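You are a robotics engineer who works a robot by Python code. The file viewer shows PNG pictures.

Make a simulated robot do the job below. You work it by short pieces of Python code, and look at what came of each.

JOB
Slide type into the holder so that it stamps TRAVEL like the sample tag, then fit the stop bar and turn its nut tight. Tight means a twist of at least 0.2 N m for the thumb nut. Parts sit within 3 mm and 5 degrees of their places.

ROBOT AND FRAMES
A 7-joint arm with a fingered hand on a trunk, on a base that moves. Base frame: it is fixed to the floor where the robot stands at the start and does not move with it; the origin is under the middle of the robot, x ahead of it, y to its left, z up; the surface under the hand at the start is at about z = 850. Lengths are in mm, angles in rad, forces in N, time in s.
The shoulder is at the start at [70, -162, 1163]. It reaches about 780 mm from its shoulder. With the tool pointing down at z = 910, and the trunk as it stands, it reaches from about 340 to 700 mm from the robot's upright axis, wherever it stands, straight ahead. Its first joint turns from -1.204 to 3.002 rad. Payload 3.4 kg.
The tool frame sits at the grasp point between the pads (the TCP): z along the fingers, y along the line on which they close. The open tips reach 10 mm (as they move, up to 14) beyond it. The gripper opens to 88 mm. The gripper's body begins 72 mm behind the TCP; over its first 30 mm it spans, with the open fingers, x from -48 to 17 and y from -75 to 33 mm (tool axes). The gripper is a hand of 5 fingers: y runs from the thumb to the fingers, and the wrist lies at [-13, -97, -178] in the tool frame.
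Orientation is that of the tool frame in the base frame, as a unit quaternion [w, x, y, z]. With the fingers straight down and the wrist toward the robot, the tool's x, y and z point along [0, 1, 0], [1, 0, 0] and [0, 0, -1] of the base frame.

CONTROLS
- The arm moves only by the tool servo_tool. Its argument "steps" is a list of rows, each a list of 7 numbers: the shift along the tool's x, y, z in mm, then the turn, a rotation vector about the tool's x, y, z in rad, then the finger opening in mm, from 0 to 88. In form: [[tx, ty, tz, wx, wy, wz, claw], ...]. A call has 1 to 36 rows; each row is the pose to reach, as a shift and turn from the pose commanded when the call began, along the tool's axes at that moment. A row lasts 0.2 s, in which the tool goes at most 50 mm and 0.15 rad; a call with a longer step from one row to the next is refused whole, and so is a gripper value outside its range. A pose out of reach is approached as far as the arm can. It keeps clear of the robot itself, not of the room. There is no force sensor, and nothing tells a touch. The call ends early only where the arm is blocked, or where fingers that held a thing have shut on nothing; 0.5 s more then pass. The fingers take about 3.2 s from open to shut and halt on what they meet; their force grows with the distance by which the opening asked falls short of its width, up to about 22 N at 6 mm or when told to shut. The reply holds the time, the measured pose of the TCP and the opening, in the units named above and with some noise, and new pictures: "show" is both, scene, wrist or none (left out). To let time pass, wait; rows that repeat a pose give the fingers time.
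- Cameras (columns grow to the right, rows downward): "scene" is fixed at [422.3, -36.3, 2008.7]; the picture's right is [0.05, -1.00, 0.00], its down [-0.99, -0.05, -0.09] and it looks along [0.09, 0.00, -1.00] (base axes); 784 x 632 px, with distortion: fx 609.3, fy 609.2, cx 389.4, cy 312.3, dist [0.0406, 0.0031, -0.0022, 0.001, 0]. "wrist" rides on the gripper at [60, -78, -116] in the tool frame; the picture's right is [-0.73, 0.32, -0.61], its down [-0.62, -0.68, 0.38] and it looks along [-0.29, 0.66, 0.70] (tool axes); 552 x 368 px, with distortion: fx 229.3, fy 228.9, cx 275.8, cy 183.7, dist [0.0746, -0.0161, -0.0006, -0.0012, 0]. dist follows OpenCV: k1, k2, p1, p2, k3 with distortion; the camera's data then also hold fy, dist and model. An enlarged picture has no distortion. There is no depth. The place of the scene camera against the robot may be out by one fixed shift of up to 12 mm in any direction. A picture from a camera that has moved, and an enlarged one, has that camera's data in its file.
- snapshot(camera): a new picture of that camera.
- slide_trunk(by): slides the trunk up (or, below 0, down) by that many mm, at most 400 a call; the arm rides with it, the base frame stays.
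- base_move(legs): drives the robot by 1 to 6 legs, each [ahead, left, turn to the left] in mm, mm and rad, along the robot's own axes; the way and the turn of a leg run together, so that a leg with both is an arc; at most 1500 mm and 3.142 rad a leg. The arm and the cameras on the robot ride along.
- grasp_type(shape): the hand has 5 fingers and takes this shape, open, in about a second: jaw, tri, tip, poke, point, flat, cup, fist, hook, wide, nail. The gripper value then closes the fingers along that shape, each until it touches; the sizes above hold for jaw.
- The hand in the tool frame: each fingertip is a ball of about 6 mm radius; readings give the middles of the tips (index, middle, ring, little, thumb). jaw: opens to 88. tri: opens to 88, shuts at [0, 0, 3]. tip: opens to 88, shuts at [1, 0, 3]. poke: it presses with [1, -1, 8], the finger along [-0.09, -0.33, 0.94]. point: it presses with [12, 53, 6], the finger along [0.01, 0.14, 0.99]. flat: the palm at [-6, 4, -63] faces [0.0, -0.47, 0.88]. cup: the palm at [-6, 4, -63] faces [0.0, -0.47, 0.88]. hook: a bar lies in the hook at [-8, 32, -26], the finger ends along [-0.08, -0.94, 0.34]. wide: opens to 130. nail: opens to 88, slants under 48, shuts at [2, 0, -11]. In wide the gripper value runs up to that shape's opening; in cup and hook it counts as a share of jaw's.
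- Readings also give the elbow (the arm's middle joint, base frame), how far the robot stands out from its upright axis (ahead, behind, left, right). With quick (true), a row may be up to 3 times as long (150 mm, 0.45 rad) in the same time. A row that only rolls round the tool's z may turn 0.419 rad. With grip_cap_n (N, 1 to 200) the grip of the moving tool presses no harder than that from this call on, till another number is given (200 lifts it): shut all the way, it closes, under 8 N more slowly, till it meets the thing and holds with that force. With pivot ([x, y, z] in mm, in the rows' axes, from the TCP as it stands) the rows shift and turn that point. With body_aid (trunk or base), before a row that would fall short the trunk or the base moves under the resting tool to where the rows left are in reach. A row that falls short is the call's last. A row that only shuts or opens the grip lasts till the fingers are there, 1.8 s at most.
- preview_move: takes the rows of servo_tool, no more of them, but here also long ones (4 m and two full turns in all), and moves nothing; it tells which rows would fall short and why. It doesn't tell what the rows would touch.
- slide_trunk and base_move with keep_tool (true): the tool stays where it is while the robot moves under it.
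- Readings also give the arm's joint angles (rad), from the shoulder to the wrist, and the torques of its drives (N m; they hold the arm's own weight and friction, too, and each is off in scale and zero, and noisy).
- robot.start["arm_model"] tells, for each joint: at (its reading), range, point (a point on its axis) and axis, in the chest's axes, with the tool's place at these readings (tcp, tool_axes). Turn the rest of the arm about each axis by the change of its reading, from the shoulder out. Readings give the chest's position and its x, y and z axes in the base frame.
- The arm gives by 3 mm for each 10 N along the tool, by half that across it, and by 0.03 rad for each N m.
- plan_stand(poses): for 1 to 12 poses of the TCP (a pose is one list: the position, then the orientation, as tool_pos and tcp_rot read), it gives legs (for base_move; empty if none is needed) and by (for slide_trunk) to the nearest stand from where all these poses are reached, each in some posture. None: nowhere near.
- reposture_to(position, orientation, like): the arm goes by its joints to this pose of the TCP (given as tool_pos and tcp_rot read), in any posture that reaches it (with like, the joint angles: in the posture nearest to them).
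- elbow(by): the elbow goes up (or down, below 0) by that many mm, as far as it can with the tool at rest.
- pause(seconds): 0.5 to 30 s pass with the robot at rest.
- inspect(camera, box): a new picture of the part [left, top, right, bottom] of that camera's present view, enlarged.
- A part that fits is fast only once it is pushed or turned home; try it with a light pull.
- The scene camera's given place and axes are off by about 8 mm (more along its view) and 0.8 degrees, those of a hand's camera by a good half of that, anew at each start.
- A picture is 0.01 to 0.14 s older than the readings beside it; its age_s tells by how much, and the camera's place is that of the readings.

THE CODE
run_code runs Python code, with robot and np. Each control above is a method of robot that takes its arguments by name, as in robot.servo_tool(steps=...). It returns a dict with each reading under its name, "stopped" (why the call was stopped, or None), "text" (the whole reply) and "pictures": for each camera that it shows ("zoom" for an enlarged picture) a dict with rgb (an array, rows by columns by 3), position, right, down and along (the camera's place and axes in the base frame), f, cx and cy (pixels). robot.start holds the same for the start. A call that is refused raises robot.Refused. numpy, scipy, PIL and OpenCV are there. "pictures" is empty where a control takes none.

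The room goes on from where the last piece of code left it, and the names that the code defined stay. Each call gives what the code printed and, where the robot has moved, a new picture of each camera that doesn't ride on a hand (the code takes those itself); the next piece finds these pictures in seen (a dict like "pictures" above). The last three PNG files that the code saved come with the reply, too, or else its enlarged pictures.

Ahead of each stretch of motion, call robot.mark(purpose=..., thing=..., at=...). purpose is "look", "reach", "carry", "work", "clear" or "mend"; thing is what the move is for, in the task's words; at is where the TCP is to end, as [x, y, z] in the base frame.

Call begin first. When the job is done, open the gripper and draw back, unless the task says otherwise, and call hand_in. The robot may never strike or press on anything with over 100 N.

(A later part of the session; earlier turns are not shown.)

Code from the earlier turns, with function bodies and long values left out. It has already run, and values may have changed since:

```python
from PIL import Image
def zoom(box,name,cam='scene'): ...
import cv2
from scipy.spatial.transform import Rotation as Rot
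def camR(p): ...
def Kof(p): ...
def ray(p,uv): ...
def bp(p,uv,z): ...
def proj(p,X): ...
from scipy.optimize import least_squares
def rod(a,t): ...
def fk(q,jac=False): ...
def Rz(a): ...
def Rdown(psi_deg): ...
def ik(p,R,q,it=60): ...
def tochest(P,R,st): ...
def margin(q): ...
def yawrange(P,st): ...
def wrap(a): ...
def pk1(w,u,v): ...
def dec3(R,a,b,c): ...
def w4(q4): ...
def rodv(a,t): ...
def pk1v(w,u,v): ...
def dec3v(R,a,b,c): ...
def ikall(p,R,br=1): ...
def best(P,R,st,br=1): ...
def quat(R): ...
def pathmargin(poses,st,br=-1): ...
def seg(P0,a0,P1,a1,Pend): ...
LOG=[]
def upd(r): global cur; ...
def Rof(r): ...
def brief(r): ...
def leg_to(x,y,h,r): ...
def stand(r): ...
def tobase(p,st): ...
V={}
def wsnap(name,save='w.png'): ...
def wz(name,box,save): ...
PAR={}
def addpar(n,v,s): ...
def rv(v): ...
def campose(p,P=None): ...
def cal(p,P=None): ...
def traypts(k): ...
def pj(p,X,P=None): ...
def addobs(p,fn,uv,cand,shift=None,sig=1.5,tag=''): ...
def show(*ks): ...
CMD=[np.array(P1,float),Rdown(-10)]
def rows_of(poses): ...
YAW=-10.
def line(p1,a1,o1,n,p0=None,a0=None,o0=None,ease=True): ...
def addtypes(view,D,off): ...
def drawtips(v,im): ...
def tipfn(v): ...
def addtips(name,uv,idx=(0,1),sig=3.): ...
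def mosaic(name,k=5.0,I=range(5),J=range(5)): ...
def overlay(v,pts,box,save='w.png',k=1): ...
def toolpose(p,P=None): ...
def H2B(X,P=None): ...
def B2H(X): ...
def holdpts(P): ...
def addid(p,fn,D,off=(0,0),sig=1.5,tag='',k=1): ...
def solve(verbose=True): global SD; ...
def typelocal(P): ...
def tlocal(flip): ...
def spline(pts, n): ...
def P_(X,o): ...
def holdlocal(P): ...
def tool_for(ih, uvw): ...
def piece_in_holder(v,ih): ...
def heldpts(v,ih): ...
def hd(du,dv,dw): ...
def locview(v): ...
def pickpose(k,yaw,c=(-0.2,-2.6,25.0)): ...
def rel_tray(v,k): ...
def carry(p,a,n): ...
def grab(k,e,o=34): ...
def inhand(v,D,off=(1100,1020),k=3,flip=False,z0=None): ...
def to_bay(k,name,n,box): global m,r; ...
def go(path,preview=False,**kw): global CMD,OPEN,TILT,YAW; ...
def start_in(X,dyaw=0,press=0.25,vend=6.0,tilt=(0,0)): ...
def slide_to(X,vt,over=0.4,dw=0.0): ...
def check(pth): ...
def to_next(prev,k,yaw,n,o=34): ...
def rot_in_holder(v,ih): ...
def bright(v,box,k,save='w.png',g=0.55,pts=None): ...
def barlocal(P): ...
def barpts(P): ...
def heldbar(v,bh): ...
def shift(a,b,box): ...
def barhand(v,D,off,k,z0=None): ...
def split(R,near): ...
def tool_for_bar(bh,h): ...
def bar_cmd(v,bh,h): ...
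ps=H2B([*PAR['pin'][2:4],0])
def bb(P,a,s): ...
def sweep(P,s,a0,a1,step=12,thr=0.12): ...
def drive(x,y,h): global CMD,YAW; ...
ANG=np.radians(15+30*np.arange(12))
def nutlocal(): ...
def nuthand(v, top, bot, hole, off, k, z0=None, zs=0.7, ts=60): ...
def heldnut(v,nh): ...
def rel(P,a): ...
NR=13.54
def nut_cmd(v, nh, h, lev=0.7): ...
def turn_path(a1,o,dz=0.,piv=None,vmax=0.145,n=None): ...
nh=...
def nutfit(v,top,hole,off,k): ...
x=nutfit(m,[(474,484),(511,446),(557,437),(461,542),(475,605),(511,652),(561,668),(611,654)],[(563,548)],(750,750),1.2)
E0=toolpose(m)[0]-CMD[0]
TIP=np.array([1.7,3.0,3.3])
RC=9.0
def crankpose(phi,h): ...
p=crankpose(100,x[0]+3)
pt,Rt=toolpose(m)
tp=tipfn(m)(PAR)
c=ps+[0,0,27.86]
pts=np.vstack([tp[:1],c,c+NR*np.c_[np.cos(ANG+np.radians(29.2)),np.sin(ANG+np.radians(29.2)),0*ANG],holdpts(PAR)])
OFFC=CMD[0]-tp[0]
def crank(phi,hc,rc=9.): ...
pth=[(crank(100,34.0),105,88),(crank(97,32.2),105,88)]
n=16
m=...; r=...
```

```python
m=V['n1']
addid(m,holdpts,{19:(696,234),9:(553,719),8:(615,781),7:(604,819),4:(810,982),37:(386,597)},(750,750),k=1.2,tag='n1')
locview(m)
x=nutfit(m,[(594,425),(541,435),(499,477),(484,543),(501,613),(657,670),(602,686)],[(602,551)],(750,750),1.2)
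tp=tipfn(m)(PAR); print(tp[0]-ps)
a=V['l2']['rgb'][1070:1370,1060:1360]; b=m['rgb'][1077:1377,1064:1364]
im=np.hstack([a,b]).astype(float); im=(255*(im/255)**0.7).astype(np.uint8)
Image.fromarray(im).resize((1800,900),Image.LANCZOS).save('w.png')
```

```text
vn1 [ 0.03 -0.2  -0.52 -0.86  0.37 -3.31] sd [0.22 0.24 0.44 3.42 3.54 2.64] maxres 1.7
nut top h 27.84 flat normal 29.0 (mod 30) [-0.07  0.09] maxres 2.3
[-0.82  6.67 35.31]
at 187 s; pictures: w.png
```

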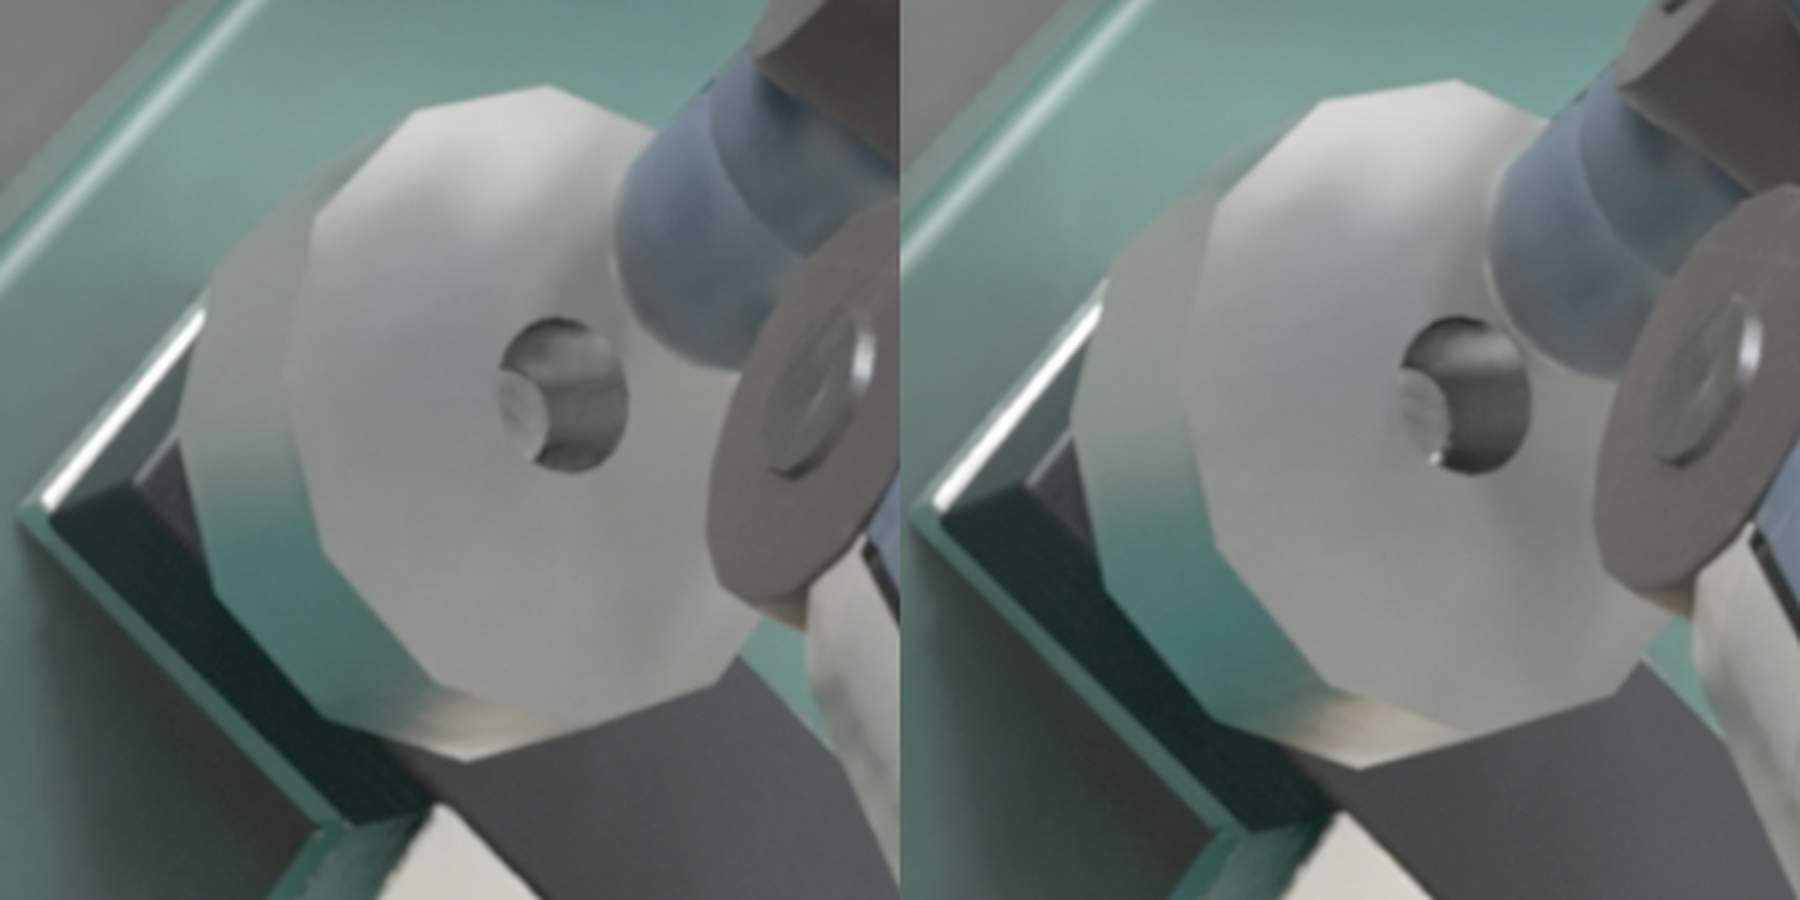

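```python
print(list(V))
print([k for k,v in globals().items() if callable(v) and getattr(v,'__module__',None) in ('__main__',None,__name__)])
for l in LOG[-22:]:
    R=Rot.from_quat(np.roll(l['tcp_rot'],-1)).as_matrix()
    print(l['time'],l['tool_pos'],'yaw %.1f'%np.degrees(np.arctan2(R[1,1],R[0,1])),l['shape'],l['opening'],l['joint torques'],l['fingertips'][0],l['fingertips'][1],l['fingertips'][4])
print(robot.start['arm_model'])
```

```text
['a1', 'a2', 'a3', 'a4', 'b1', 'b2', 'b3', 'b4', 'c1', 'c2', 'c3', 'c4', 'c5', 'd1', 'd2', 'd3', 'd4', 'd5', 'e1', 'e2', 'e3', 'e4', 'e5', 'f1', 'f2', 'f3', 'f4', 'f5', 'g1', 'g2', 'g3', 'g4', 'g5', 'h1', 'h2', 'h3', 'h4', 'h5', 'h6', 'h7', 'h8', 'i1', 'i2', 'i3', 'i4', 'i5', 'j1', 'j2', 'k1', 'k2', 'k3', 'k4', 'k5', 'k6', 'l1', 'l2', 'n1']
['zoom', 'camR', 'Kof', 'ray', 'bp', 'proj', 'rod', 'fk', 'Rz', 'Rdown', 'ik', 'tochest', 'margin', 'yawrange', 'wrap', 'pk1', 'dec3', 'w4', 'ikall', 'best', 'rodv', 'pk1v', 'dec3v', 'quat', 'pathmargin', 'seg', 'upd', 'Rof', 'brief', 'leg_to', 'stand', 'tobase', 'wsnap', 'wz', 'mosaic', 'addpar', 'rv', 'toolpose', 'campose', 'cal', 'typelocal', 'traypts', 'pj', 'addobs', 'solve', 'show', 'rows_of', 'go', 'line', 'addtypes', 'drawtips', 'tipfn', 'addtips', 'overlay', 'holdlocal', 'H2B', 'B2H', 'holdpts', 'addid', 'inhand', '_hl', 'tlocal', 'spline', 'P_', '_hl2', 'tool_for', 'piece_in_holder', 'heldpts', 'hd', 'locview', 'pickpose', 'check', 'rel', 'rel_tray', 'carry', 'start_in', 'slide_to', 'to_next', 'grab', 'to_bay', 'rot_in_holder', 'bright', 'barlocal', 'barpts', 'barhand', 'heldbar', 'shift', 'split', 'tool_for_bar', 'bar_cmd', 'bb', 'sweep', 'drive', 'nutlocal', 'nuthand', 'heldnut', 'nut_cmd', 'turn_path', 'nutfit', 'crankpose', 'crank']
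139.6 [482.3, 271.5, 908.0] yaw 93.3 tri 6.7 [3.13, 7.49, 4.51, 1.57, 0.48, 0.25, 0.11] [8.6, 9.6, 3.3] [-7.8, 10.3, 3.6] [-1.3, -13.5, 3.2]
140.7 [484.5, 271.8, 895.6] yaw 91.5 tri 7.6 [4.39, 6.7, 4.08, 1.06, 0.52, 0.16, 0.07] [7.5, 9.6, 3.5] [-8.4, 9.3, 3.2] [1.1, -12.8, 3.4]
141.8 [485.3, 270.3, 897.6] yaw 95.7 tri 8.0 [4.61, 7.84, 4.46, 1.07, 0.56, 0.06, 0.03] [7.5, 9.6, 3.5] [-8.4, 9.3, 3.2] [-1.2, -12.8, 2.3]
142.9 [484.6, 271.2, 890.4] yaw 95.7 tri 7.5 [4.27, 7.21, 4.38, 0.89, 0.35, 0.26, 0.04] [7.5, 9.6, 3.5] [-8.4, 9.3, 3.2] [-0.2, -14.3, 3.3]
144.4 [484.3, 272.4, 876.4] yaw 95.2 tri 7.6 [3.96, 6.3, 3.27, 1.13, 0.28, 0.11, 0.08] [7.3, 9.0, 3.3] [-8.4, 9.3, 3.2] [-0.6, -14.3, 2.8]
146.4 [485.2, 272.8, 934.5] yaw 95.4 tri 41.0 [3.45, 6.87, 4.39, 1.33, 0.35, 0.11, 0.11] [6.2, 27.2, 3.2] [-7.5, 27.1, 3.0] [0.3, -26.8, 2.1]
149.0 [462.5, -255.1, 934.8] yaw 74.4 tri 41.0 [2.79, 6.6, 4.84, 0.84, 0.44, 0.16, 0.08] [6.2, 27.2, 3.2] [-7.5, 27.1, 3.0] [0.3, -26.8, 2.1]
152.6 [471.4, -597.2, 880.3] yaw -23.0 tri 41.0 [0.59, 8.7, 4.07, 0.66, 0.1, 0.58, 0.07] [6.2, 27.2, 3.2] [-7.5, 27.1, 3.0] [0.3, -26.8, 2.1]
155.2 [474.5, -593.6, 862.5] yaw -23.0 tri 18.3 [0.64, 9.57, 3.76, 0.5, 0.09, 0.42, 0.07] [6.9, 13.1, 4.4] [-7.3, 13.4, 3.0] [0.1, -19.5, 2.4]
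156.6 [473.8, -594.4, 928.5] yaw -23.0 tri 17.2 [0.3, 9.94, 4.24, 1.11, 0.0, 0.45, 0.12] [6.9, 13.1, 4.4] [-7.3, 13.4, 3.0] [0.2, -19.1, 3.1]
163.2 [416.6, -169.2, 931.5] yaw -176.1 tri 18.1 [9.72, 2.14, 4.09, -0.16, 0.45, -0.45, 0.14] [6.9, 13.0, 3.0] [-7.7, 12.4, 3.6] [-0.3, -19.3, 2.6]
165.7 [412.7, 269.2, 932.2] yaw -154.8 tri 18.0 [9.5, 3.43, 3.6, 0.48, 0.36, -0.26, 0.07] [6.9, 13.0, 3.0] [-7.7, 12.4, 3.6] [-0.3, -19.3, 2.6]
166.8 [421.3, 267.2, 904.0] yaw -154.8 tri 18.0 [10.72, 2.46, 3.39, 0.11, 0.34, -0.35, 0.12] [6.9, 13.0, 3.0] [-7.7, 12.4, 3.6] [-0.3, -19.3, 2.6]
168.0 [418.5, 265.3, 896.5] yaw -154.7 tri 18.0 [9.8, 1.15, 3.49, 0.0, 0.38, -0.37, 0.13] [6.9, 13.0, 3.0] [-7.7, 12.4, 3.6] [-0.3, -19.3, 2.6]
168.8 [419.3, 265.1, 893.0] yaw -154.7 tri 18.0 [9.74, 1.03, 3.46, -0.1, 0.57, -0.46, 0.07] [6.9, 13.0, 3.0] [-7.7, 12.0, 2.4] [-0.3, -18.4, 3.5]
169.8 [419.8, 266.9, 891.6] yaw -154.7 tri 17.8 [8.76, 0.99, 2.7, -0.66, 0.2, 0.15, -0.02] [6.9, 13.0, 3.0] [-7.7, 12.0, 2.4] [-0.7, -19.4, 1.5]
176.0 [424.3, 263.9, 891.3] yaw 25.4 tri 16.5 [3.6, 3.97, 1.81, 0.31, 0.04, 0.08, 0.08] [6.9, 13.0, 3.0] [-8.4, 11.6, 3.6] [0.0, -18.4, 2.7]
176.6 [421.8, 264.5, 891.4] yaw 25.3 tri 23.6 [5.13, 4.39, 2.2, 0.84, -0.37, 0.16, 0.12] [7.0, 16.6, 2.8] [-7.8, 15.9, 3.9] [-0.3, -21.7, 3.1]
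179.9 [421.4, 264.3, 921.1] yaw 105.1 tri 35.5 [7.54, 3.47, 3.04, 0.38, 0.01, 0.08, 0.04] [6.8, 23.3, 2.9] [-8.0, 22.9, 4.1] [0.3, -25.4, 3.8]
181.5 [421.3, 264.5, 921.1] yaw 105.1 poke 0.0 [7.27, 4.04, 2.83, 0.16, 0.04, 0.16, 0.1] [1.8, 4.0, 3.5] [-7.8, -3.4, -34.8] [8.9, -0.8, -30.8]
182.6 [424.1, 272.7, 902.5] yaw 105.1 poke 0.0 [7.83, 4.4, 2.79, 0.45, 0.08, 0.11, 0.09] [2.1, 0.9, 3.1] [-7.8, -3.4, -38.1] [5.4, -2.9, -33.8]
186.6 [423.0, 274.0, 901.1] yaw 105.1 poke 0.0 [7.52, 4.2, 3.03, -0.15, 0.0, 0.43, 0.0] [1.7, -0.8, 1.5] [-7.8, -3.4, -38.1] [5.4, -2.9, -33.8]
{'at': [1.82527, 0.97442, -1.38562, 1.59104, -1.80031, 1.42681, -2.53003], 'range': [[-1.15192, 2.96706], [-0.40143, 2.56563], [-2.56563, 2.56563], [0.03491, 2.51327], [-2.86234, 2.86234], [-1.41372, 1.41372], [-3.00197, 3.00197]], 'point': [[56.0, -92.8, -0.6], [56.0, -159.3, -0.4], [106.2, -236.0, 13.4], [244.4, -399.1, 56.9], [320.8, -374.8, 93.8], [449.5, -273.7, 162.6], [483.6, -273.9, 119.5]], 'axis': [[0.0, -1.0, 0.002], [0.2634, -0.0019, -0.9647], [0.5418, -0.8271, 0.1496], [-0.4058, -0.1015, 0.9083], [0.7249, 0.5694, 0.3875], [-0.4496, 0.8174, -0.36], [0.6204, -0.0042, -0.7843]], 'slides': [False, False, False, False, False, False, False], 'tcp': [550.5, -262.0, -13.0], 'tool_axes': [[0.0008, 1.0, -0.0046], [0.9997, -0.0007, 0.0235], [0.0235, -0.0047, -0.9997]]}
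at 187 s; pictures: none, as the robot has not moved
```

```python
AM=robot.start['arm_model']
def jac(l):
    q=np.array(l['joint angles']); R=np.eye(3); t=np.zeros(3); A=[];Pp=[]
    for i in range(7):
        a=np.array(AM['axis'][i]); p=np.array(AM['point'][i])
        A.append(R@a); Pp.append(R@p+t)
        Ri=Rot.from_rotvec(a/np.linalg.norm(a)*(q[i]-AM['at'][i])).as_matrix()
        t=R@(p-Ri@p)+t; R=R@Ri
    tcp=R@np.array(AM['tcp'])+t; C=np.array(l['chest axes']).T
    J=np.array([np.r_[C@np.cross(a,(tcp-p)/1000),C@a] for a,p in zip(A,Pp)])
    return J
J=jac(LOG[-1]); print(J)
dt=np.array(LOG[-1]['joint torques'])-LOG[-2]['joint torques']; print(dt)
W=1/np.array([.6,.6,.4,.3,.1,.1,.05])
print('force applied by tool',np.linalg.lstsq(J[:,:3]*W[:,None],dt*W,rcond=None)[0])
ims=[]
for nme in ['j1','j2','k1','k3','k4','k6']:
    v=V[nme]; ims.append(np.array(Image.fromarray(v['rgb'][800:1500,900:1600]).resize((600,600),Image.LANCZOS)))
Image.fromarray(np.vstack([np.hstack(ims[:3]),np.hstack(ims[3:])])).save('w.png')
```

```text
[[ 0.39  0.34  0.25  0.66 -0.75 -0.01]
 [ 0.32 -0.44  0.05 -0.54 -0.47 -0.7 ]
 [ 0.28  0.35  0.2   0.82 -0.46 -0.33]
 [-0.38  0.21  0.15  0.57  0.66  0.5 ]
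 [-0.04  0.02  0.02 -0.04  0.62 -0.78]
 [ 0.19  0.08  0.    0.3  -0.74 -0.6 ]
 [-0.03  0.    0.01 -0.15  0.59 -0.79]]
[-0.31 -0.2   0.24 -0.6  -0.08  0.32 -0.09]
force applied by tool [ 1.2   1.29 -3.34]
at 187 s; pictures: w.png
```

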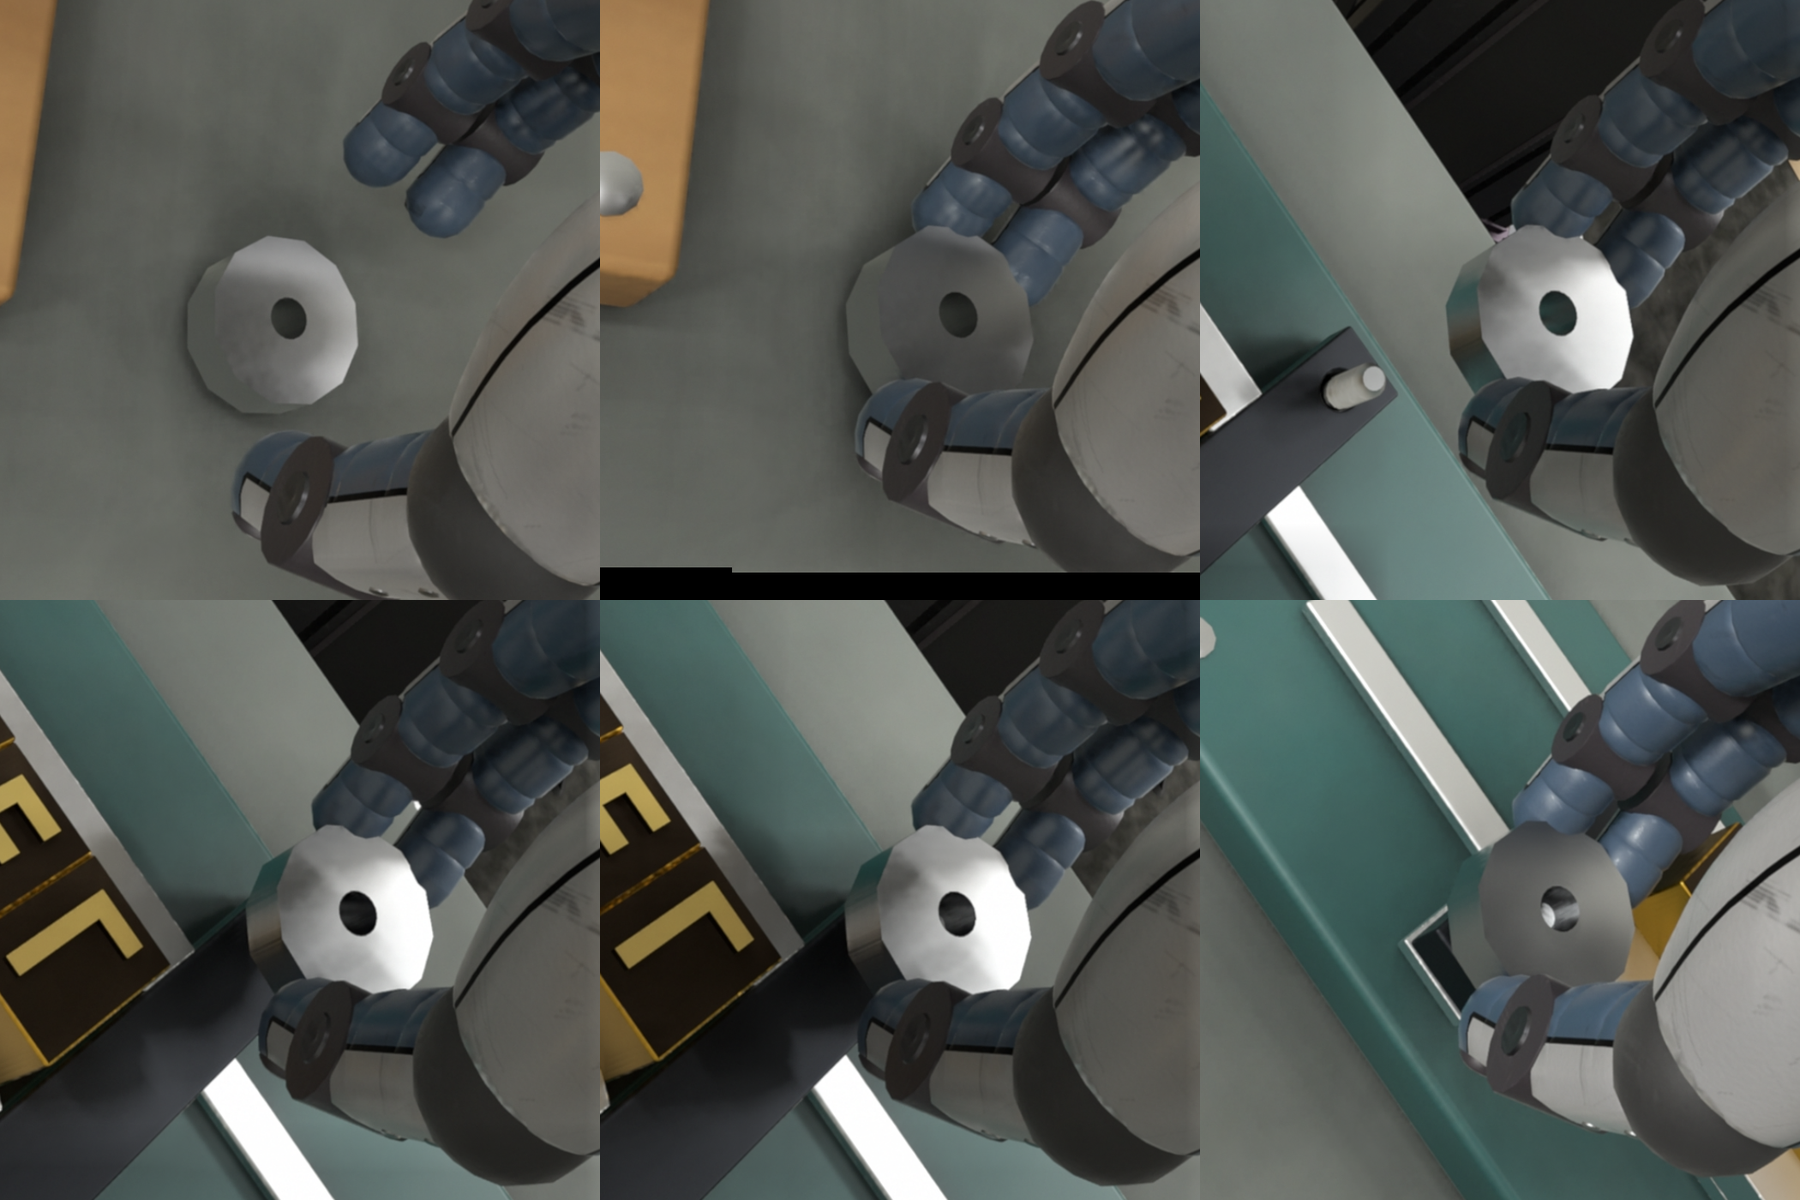

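```python
T0=np.array(LOG[-2]['joint torques'])
def force(l=None,T=None):
    l=l or LOG[-1]; J=jac(l); dt=np.array(l['joint torques'])-(T0 if T is None else T)
    return np.linalg.lstsq(J[:,:3]*W[:,None],dt*W,rcond=None)[0]
def tipnow():
    t=np.array(cur['tool_pos'])+Rof(cur)@np.array(cur['fingertips'][0])-ps+[-1.0,-0.4,0]
    print('tip',t,'r %.1f phi %.0f'%(np.hypot(*t[:2]),np.degrees(np.arctan2(t[1],t[0]))),cur['fingertips'][0],'F',force(),cur['joint torques'])
OFFC=OFFC+[-0.4,1.8,0]
pth=[(crank(98,30.5,10.3),105,88),(crank(92,28.5,10.5),105,88)]
for i in range(1,7): pth.append((crank(92-17*i,28.0,10.5),105,88))
if check(pth):
    robot.mark(purpose='work',thing='thumb nut',at=pth[-1][0].tolist())
    r=go(pth); tipnow()
    m=mosaic('n2',I=range(1,4),J=range(2,5))
    overlay(m,None,(750,750,1750,1750),'w.png',1.2)
```

```text
8 rows; max step 3.2 0.0
every row is in reach
stop None pos [433.1, 266.8, 902.1] yaw 104.95 z [-0.007, 0.009, -1.0] open 0.0 q [0.712, 1.117, -1.761, 1.593, 2.34, -0.183, -1.606] base [26.3, 239.1, 0.716] chest z 1421.7
   err [-1.88  0.23  6.09] [ 9.14  7.26 -0.93]
tip [ 8.36  5.45 34.22] r 10.0 phi 33 [0.8, 5.1, 4.3] F [  2.84  -1.24 -15.02] [3.35, 5.11, 0.86, -3.15, -0.37, 0.7, -0.22]
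at 189 s; pictures: scene, w.png
```

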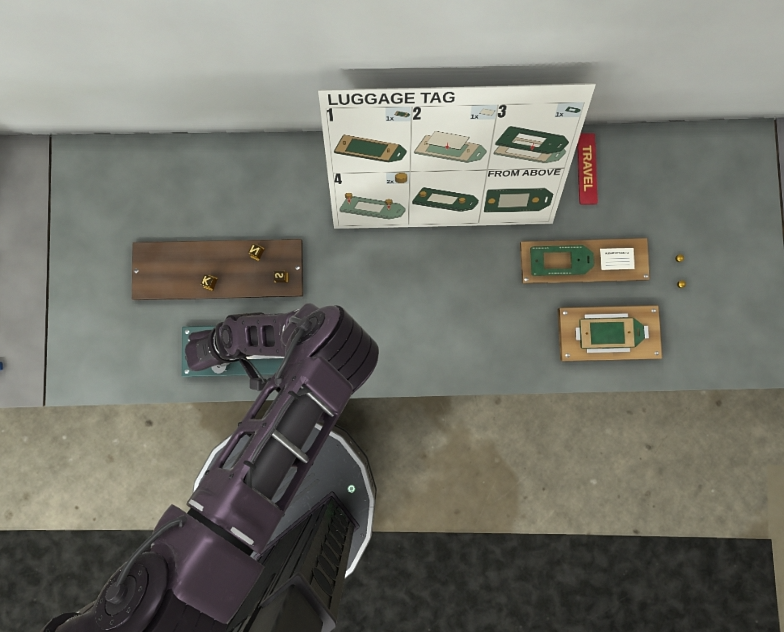

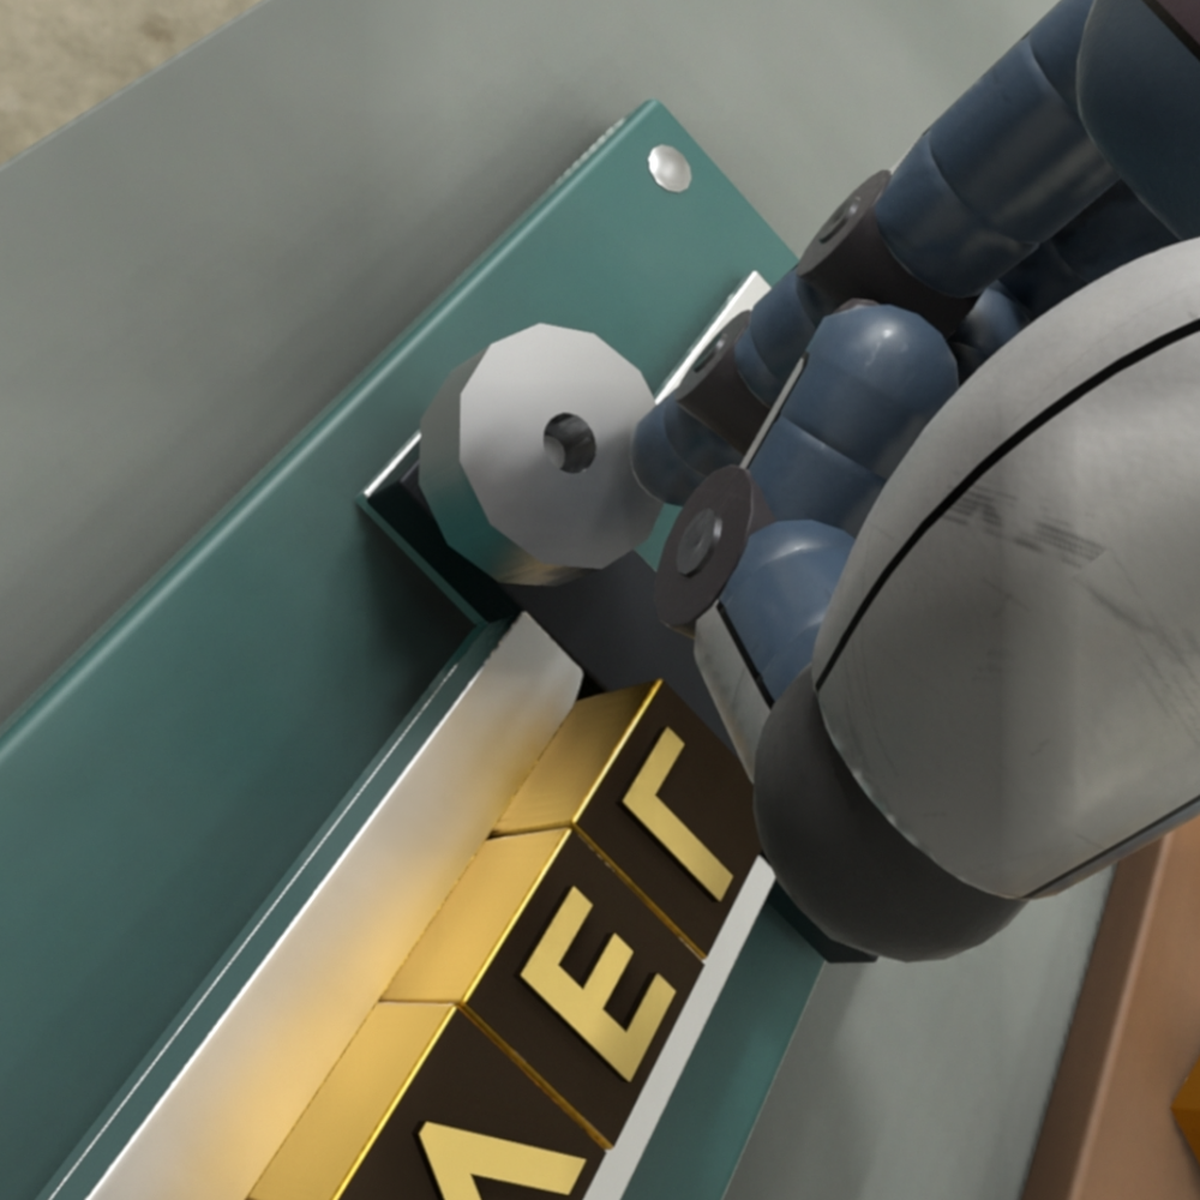

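```python
m=V['n2']
addid(m,holdpts,{19:(669,167),9:(525,611),8:(584,673),7:(575,708),4:(772,882),37:(360,500)},(750,750),k=1.2,tag='n2')
locview(m)
x=nutfit(m,[(542,323),(594,334),(636,371),(490,345),(460,391),(459,454),(487,514),(540,560),(600,568),(647,538)],[(569,442)],(750,750),1.2)
tp=tipfn(m)(PAR); print(tp[0]-ps)
def bore(names,ctr,save='w.png'):
    ims=[]
    for nme,c in zip(names,ctr):
        x0,y0=(np.array(c)/1.2+750).round().astype(int)
        ims.append(np.array(Image.fromarray(V[nme]['rgb'][y0-40:y0+40,x0-40:x0+40]).resize((480,480),Image.LANCZOS)))
    Image.fromarray(np.hstack(ims)).save(save)
bore(['l2','n1','n2'],[(597,542),(602,551),(569,442)])
```

```text
vn2 [ 0.03  0.66 -0.86  0.97 -1.13 -0.4 ] sd [0.24 0.34 0.58 3.51 3.79 2.91] maxres 3.3
nut top h 28.09 flat normal 12.6 (mod 30) [-0.24  0.22] maxres 5.4
[ 8.61  6.6  33.16]
at 189 s; pictures: w.png
```

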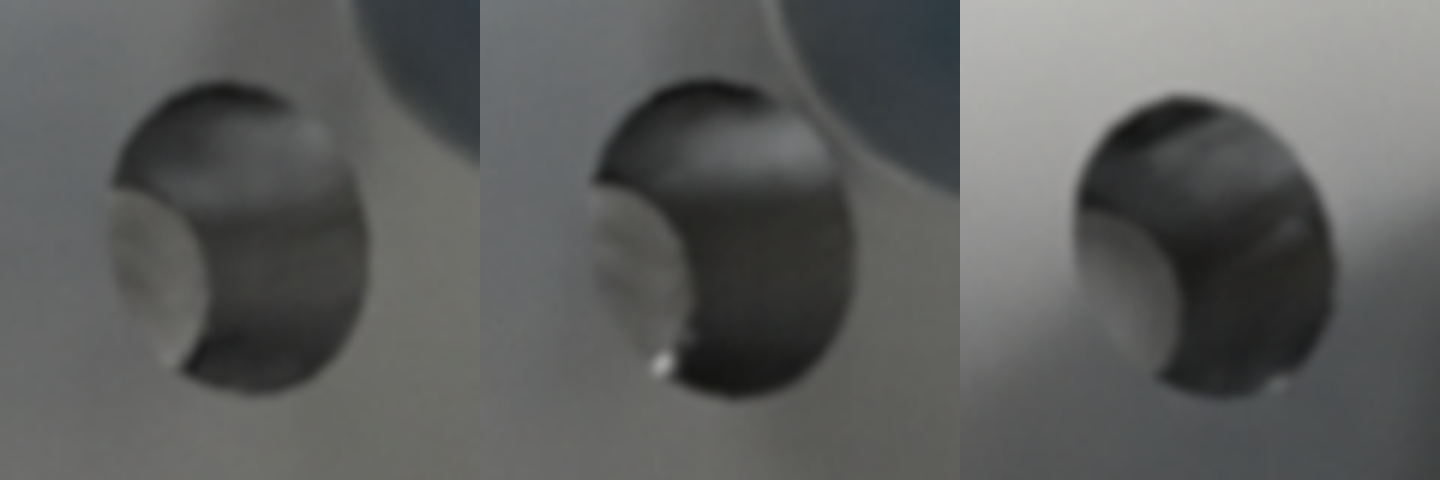

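```python
def nutfit2(v,top,bot,hole,off=(750,750),k=1.2):
    cv=lambda a:(np.array(a,float).reshape(-1,2)+.5)/k-.5+off
    top,bot,hole=cv(top),cv(bot),cv(hole)
    def pts(x):
        c=ps+[x[2],x[3],x[0]]; ring=NR*np.c_[np.cos(ANG+x[1]),np.sin(ANG+x[1]),0*ANG]
        return c+np.vstack([ring,ring-[0,0,9],[0,0,0]])@rv([x[4],x[5],0]).T
    def f(x):
        uv=pj(v,pts(x))
        return np.r_[(uv[np.linalg.norm(top[:,None]-uv[None,:12],axis=2).argmin(1)]-top).ravel(),(uv[12+np.linalg.norm(bot[:,None]-uv[None,12:24],axis=2).argmin(1)]-bot).ravel(),(uv[24]-hole).ravel(),x[2:4]/.4,x[4:]/40]
    s=min((least_squares(f,[h,a,0,0,0,0]) for a in(0,.17,.35) for h in (22,26)),key=lambda s:s.cost)
    print('nut top h %.2f flat normal %.1f (mod 30)'%(s.x[0],np.degrees(s.x[1])%30),s.x[2:],'maxres',np.abs(s.fun).max().round(1),'sd',np.sqrt(np.diag(np.linalg.inv(s.jac.T@s.jac)))); return pts(s.x)
p=nutfit2(V['n1'],[(594,425),(541,435),(499,477),(484,543),(501,613),(657,670),(602,686)],[(447,564),(461,629),(561,699)],[(602,551)])
p=nutfit2(V['n2'],[(542,323),(594,334),(636,371),(490,345),(460,391),(459,454),(487,514),(540,560),(600,568),(647,538)],[(421,421),(421,482),(449,541),(498,582),(556,586)],[(569,442)])
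overlay(V['n2'],np.vstack([p,holdpts(PAR)]),(1000,950,1450,1400),'w.png',2.6)
```

```text
nut top h 26.87 flat normal 29.0 (mod 30) [  0.27   0.8   20.11 -20.55] maxres 2.4 sd [0.35 0.01 0.1  0.2  9.34 8.91]
nut top h 27.24 flat normal 12.0 (mod 30) [ -0.06   0.83 -17.68 -39.36] maxres 3.5 sd [0.3  0.   0.07 0.19 6.8  6.84]
at 189 s; pictures: w.png
```

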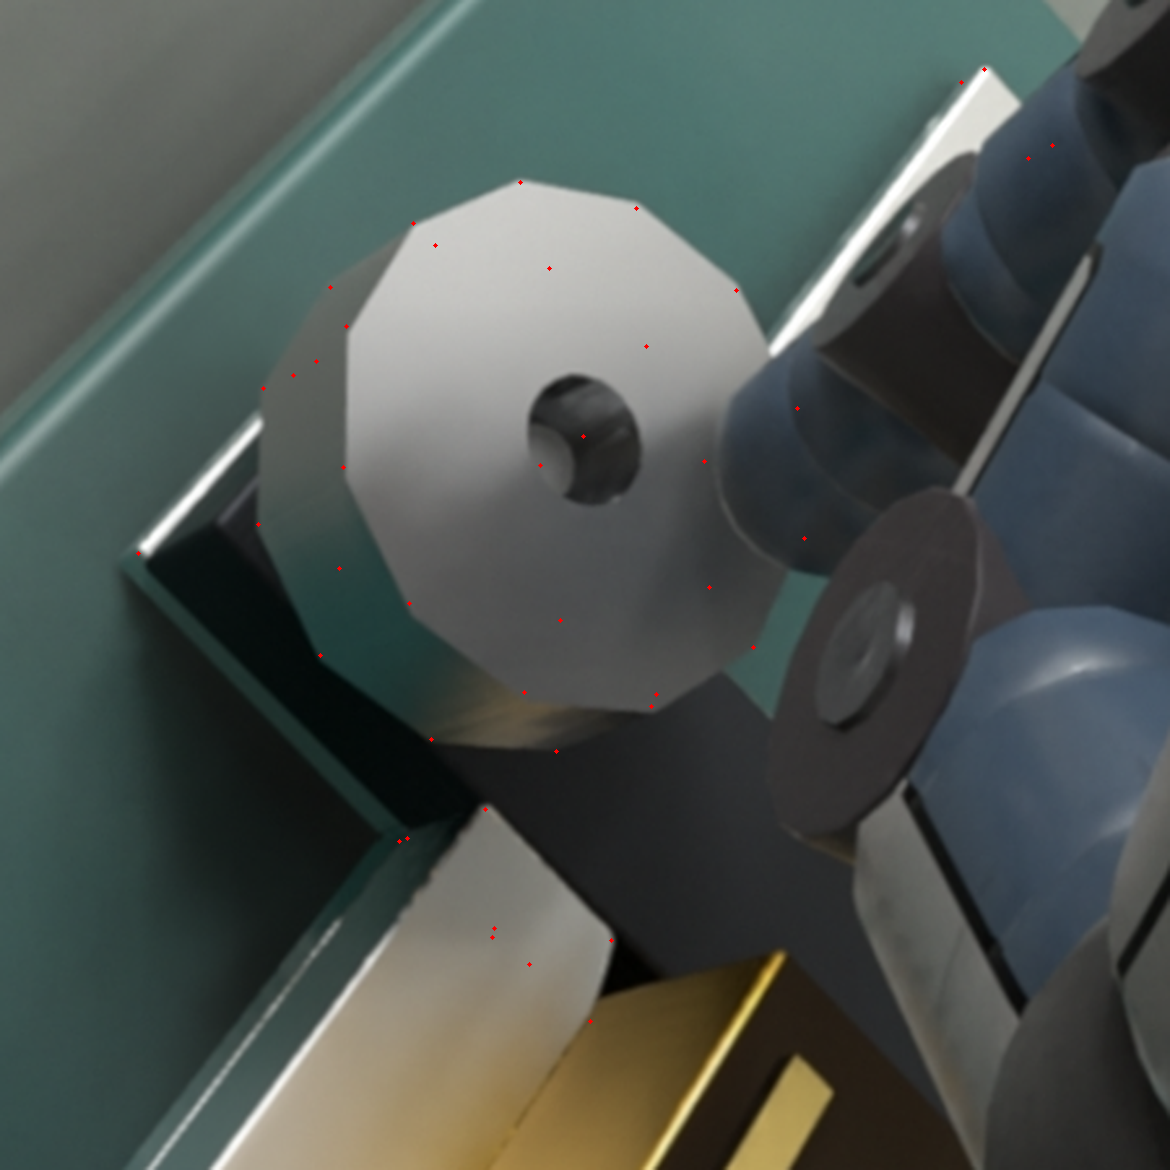

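```python
PHI=-10; HC=28.0
def crank_to(phi1,hc1,step=22.5,rc=10.5,doff=None):
    global OFFC
    n=int(np.ceil(abs(phi1-PHI)/step)); out=[]
    d=np.zeros(3) if doff is None else np.array(doff,float)
    for i in range(1,n+1):
        t=i/n; out.append((crank(PHI+(phi1-PHI)*t,HC+(hc1-HC)*t,rc)+d*min(1,i/3),105,88))
    OFFC=OFFC+d
    return out
pth=crank_to(-290,27.8,doff=[0.4,-1.5,0])
if check(pth):
    robot.mark(purpose='work',thing='thumb nut',at=pth[-1][0].tolist())
    r=go(pth); PHI,HC=-290,27.8; tipnow()
    m=mosaic('n3',I=range(1,4),J=range(2,5))
    overlay(m,None,(750,750,1750,1750),'w.png',1.2)
```

```text
13 rows; max step 4.4 0.0
every row is in reach
stop None pos [427.6, 275.5, 901.1] yaw 105.06 z [-0.009, 0.005, -1.0] open 0.0 q [0.763, 1.093, -1.829, 1.606, 2.29, -0.147, -1.527] base [26.2, 239.0, 0.716] chest z 1421.0
   err [-1.03 -1.26  5.29] [4.91 8.72 1.06]
tip [ 4.25  7.03 35.46] r 8.2 phi 59 [1.3, -2.1, 2.0] F [  4.48   3.49 -14.28] [7.01, 3.27, 2.73, -2.88, -0.37, 1.16, -0.16]
at 192 s; pictures: scene, w.png
```

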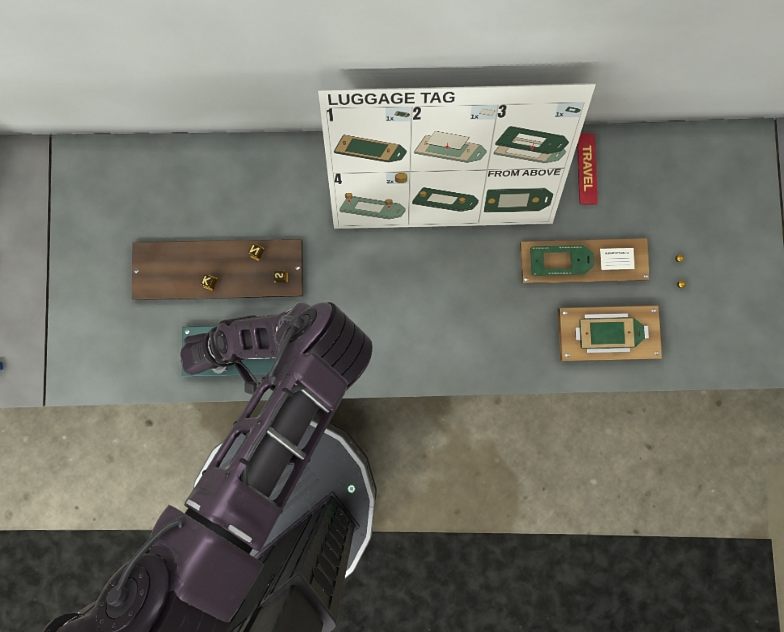

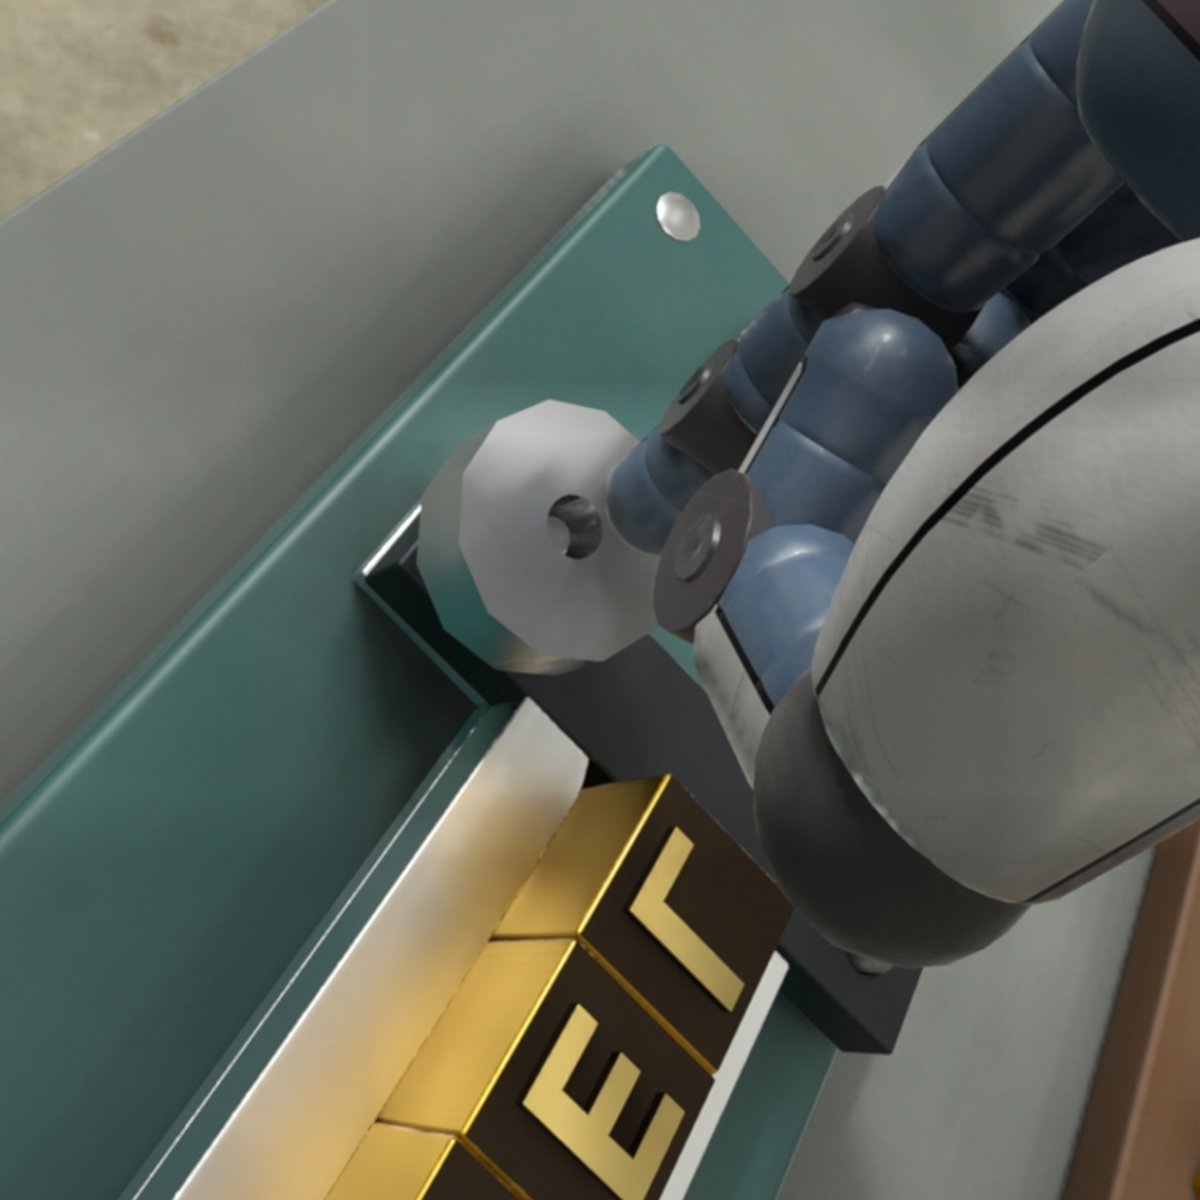

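```python
m=V['n3']
addid(m,holdpts,{19:(678,216),9:(528,697),8:(589,759),7:(578,797),4:(788,964),37:(356,580)},(750,750),k=1.2,tag='n3')
locview(m)
x=nutfit(m,[(550,400),(603,410),(496,422),(462,473),(459,542),(488,606),(539,653),(600,661),(648,633)],[(574,526)],(750,750),1.2)
tp=tipfn(m)(PAR); print(tp[0]-ps)
bore(['l2','n1','n2','n3'],[(597,542),(602,551),(569,442),(574,526)])
```

```text
vn3 [-0.64 -0.49 -0.01 -0.43  1.53 -3.99] sd [0.23 0.24 0.45 3.45 3.65 2.83] maxres 3.7
nut top h 28.14 flat normal 10.1 (mod 30) [-0.    0.12] maxres 3.6
[ 4.05  6.45 34.22]
at 192 s; pictures: w.png
```

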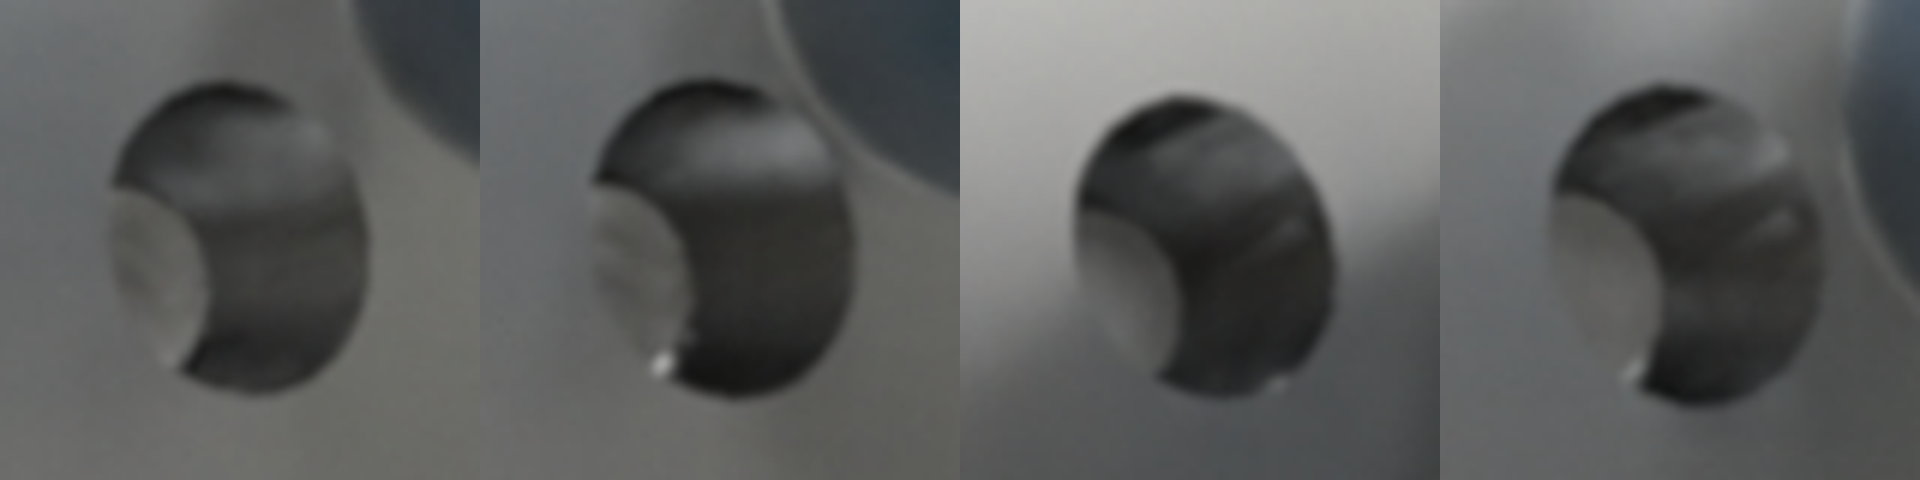

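```python
ims=[]
for nme in ['k4','k5','k6']:
    v=V[nme]; c=pj(v,heldnut(v,nh)[24:25])[0]; x0,y0=c.round().astype(int)
    a=v['rgb'][y0-50:y0+50,x0-50:x0+50].astype(float); a=(255*(a/255)**.7).astype(np.uint8)
    ims.append(np.array(Image.fromarray(a).resize((600,600),Image.LANCZOS)))
Image.fromarray(np.hstack(ims)).save('w.png')
ims=[]
for nme,c in zip(['l2','n2','n3'],[(597,542),(569,442),(574,526)]):
    x0,y0=(np.array(c)/1.2+750).round().astype(int)
    a=V[nme]['rgb'][y0-130:y0+140,x0-150:x0+100].astype(np.float32); g=a.mean(2); hp=g/cv2.GaussianBlur(g,(0,0),6)-1
    ims.append(np.array(Image.fromarray((128+hp*2500).clip(0,255).astype(np.uint8)).resize((600,648),Image.LANCZOS)))
Image.fromarray(np.hstack(ims)).save('w2.png')
print(nh[0]); H=holdpts(PAR)-ps
for i,h in enumerate(H):
    if np.hypot(*h[:2])<45: print(i,h,np.hypot(*h[:2]).round(1))
```

```text
[ 1.25 -1.97 -1.29]
7 [ 24.21 -11.02  11.8 ] 26.6
8 [22.45 -7.17 11.8 ] 23.6
9 [12.73 -7.78 11.8 ] 14.9
17 [ 0.    0.   23.95] 0.0
28 [20.12 -7.31  2.68] 21.4
29 [12.73 -7.78  2.68] 14.9
33 [12.73 -7.78  3.59] 14.9
34 [19.65 -7.34  3.59] 21.0
35 [22.45 -7.17  3.59] 23.6
36 [-9.27  7.27  2.7 ] 11.8
37 [-8.27 -8.37  2.7 ] 11.8
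38 [11.39  8.59  2.7 ] 14.3
39 [-9.27  7.27  0.  ] 11.8
41 [0.  0.  2.7] 0.0
at 192 s; pictures: w.png, w2.png
```

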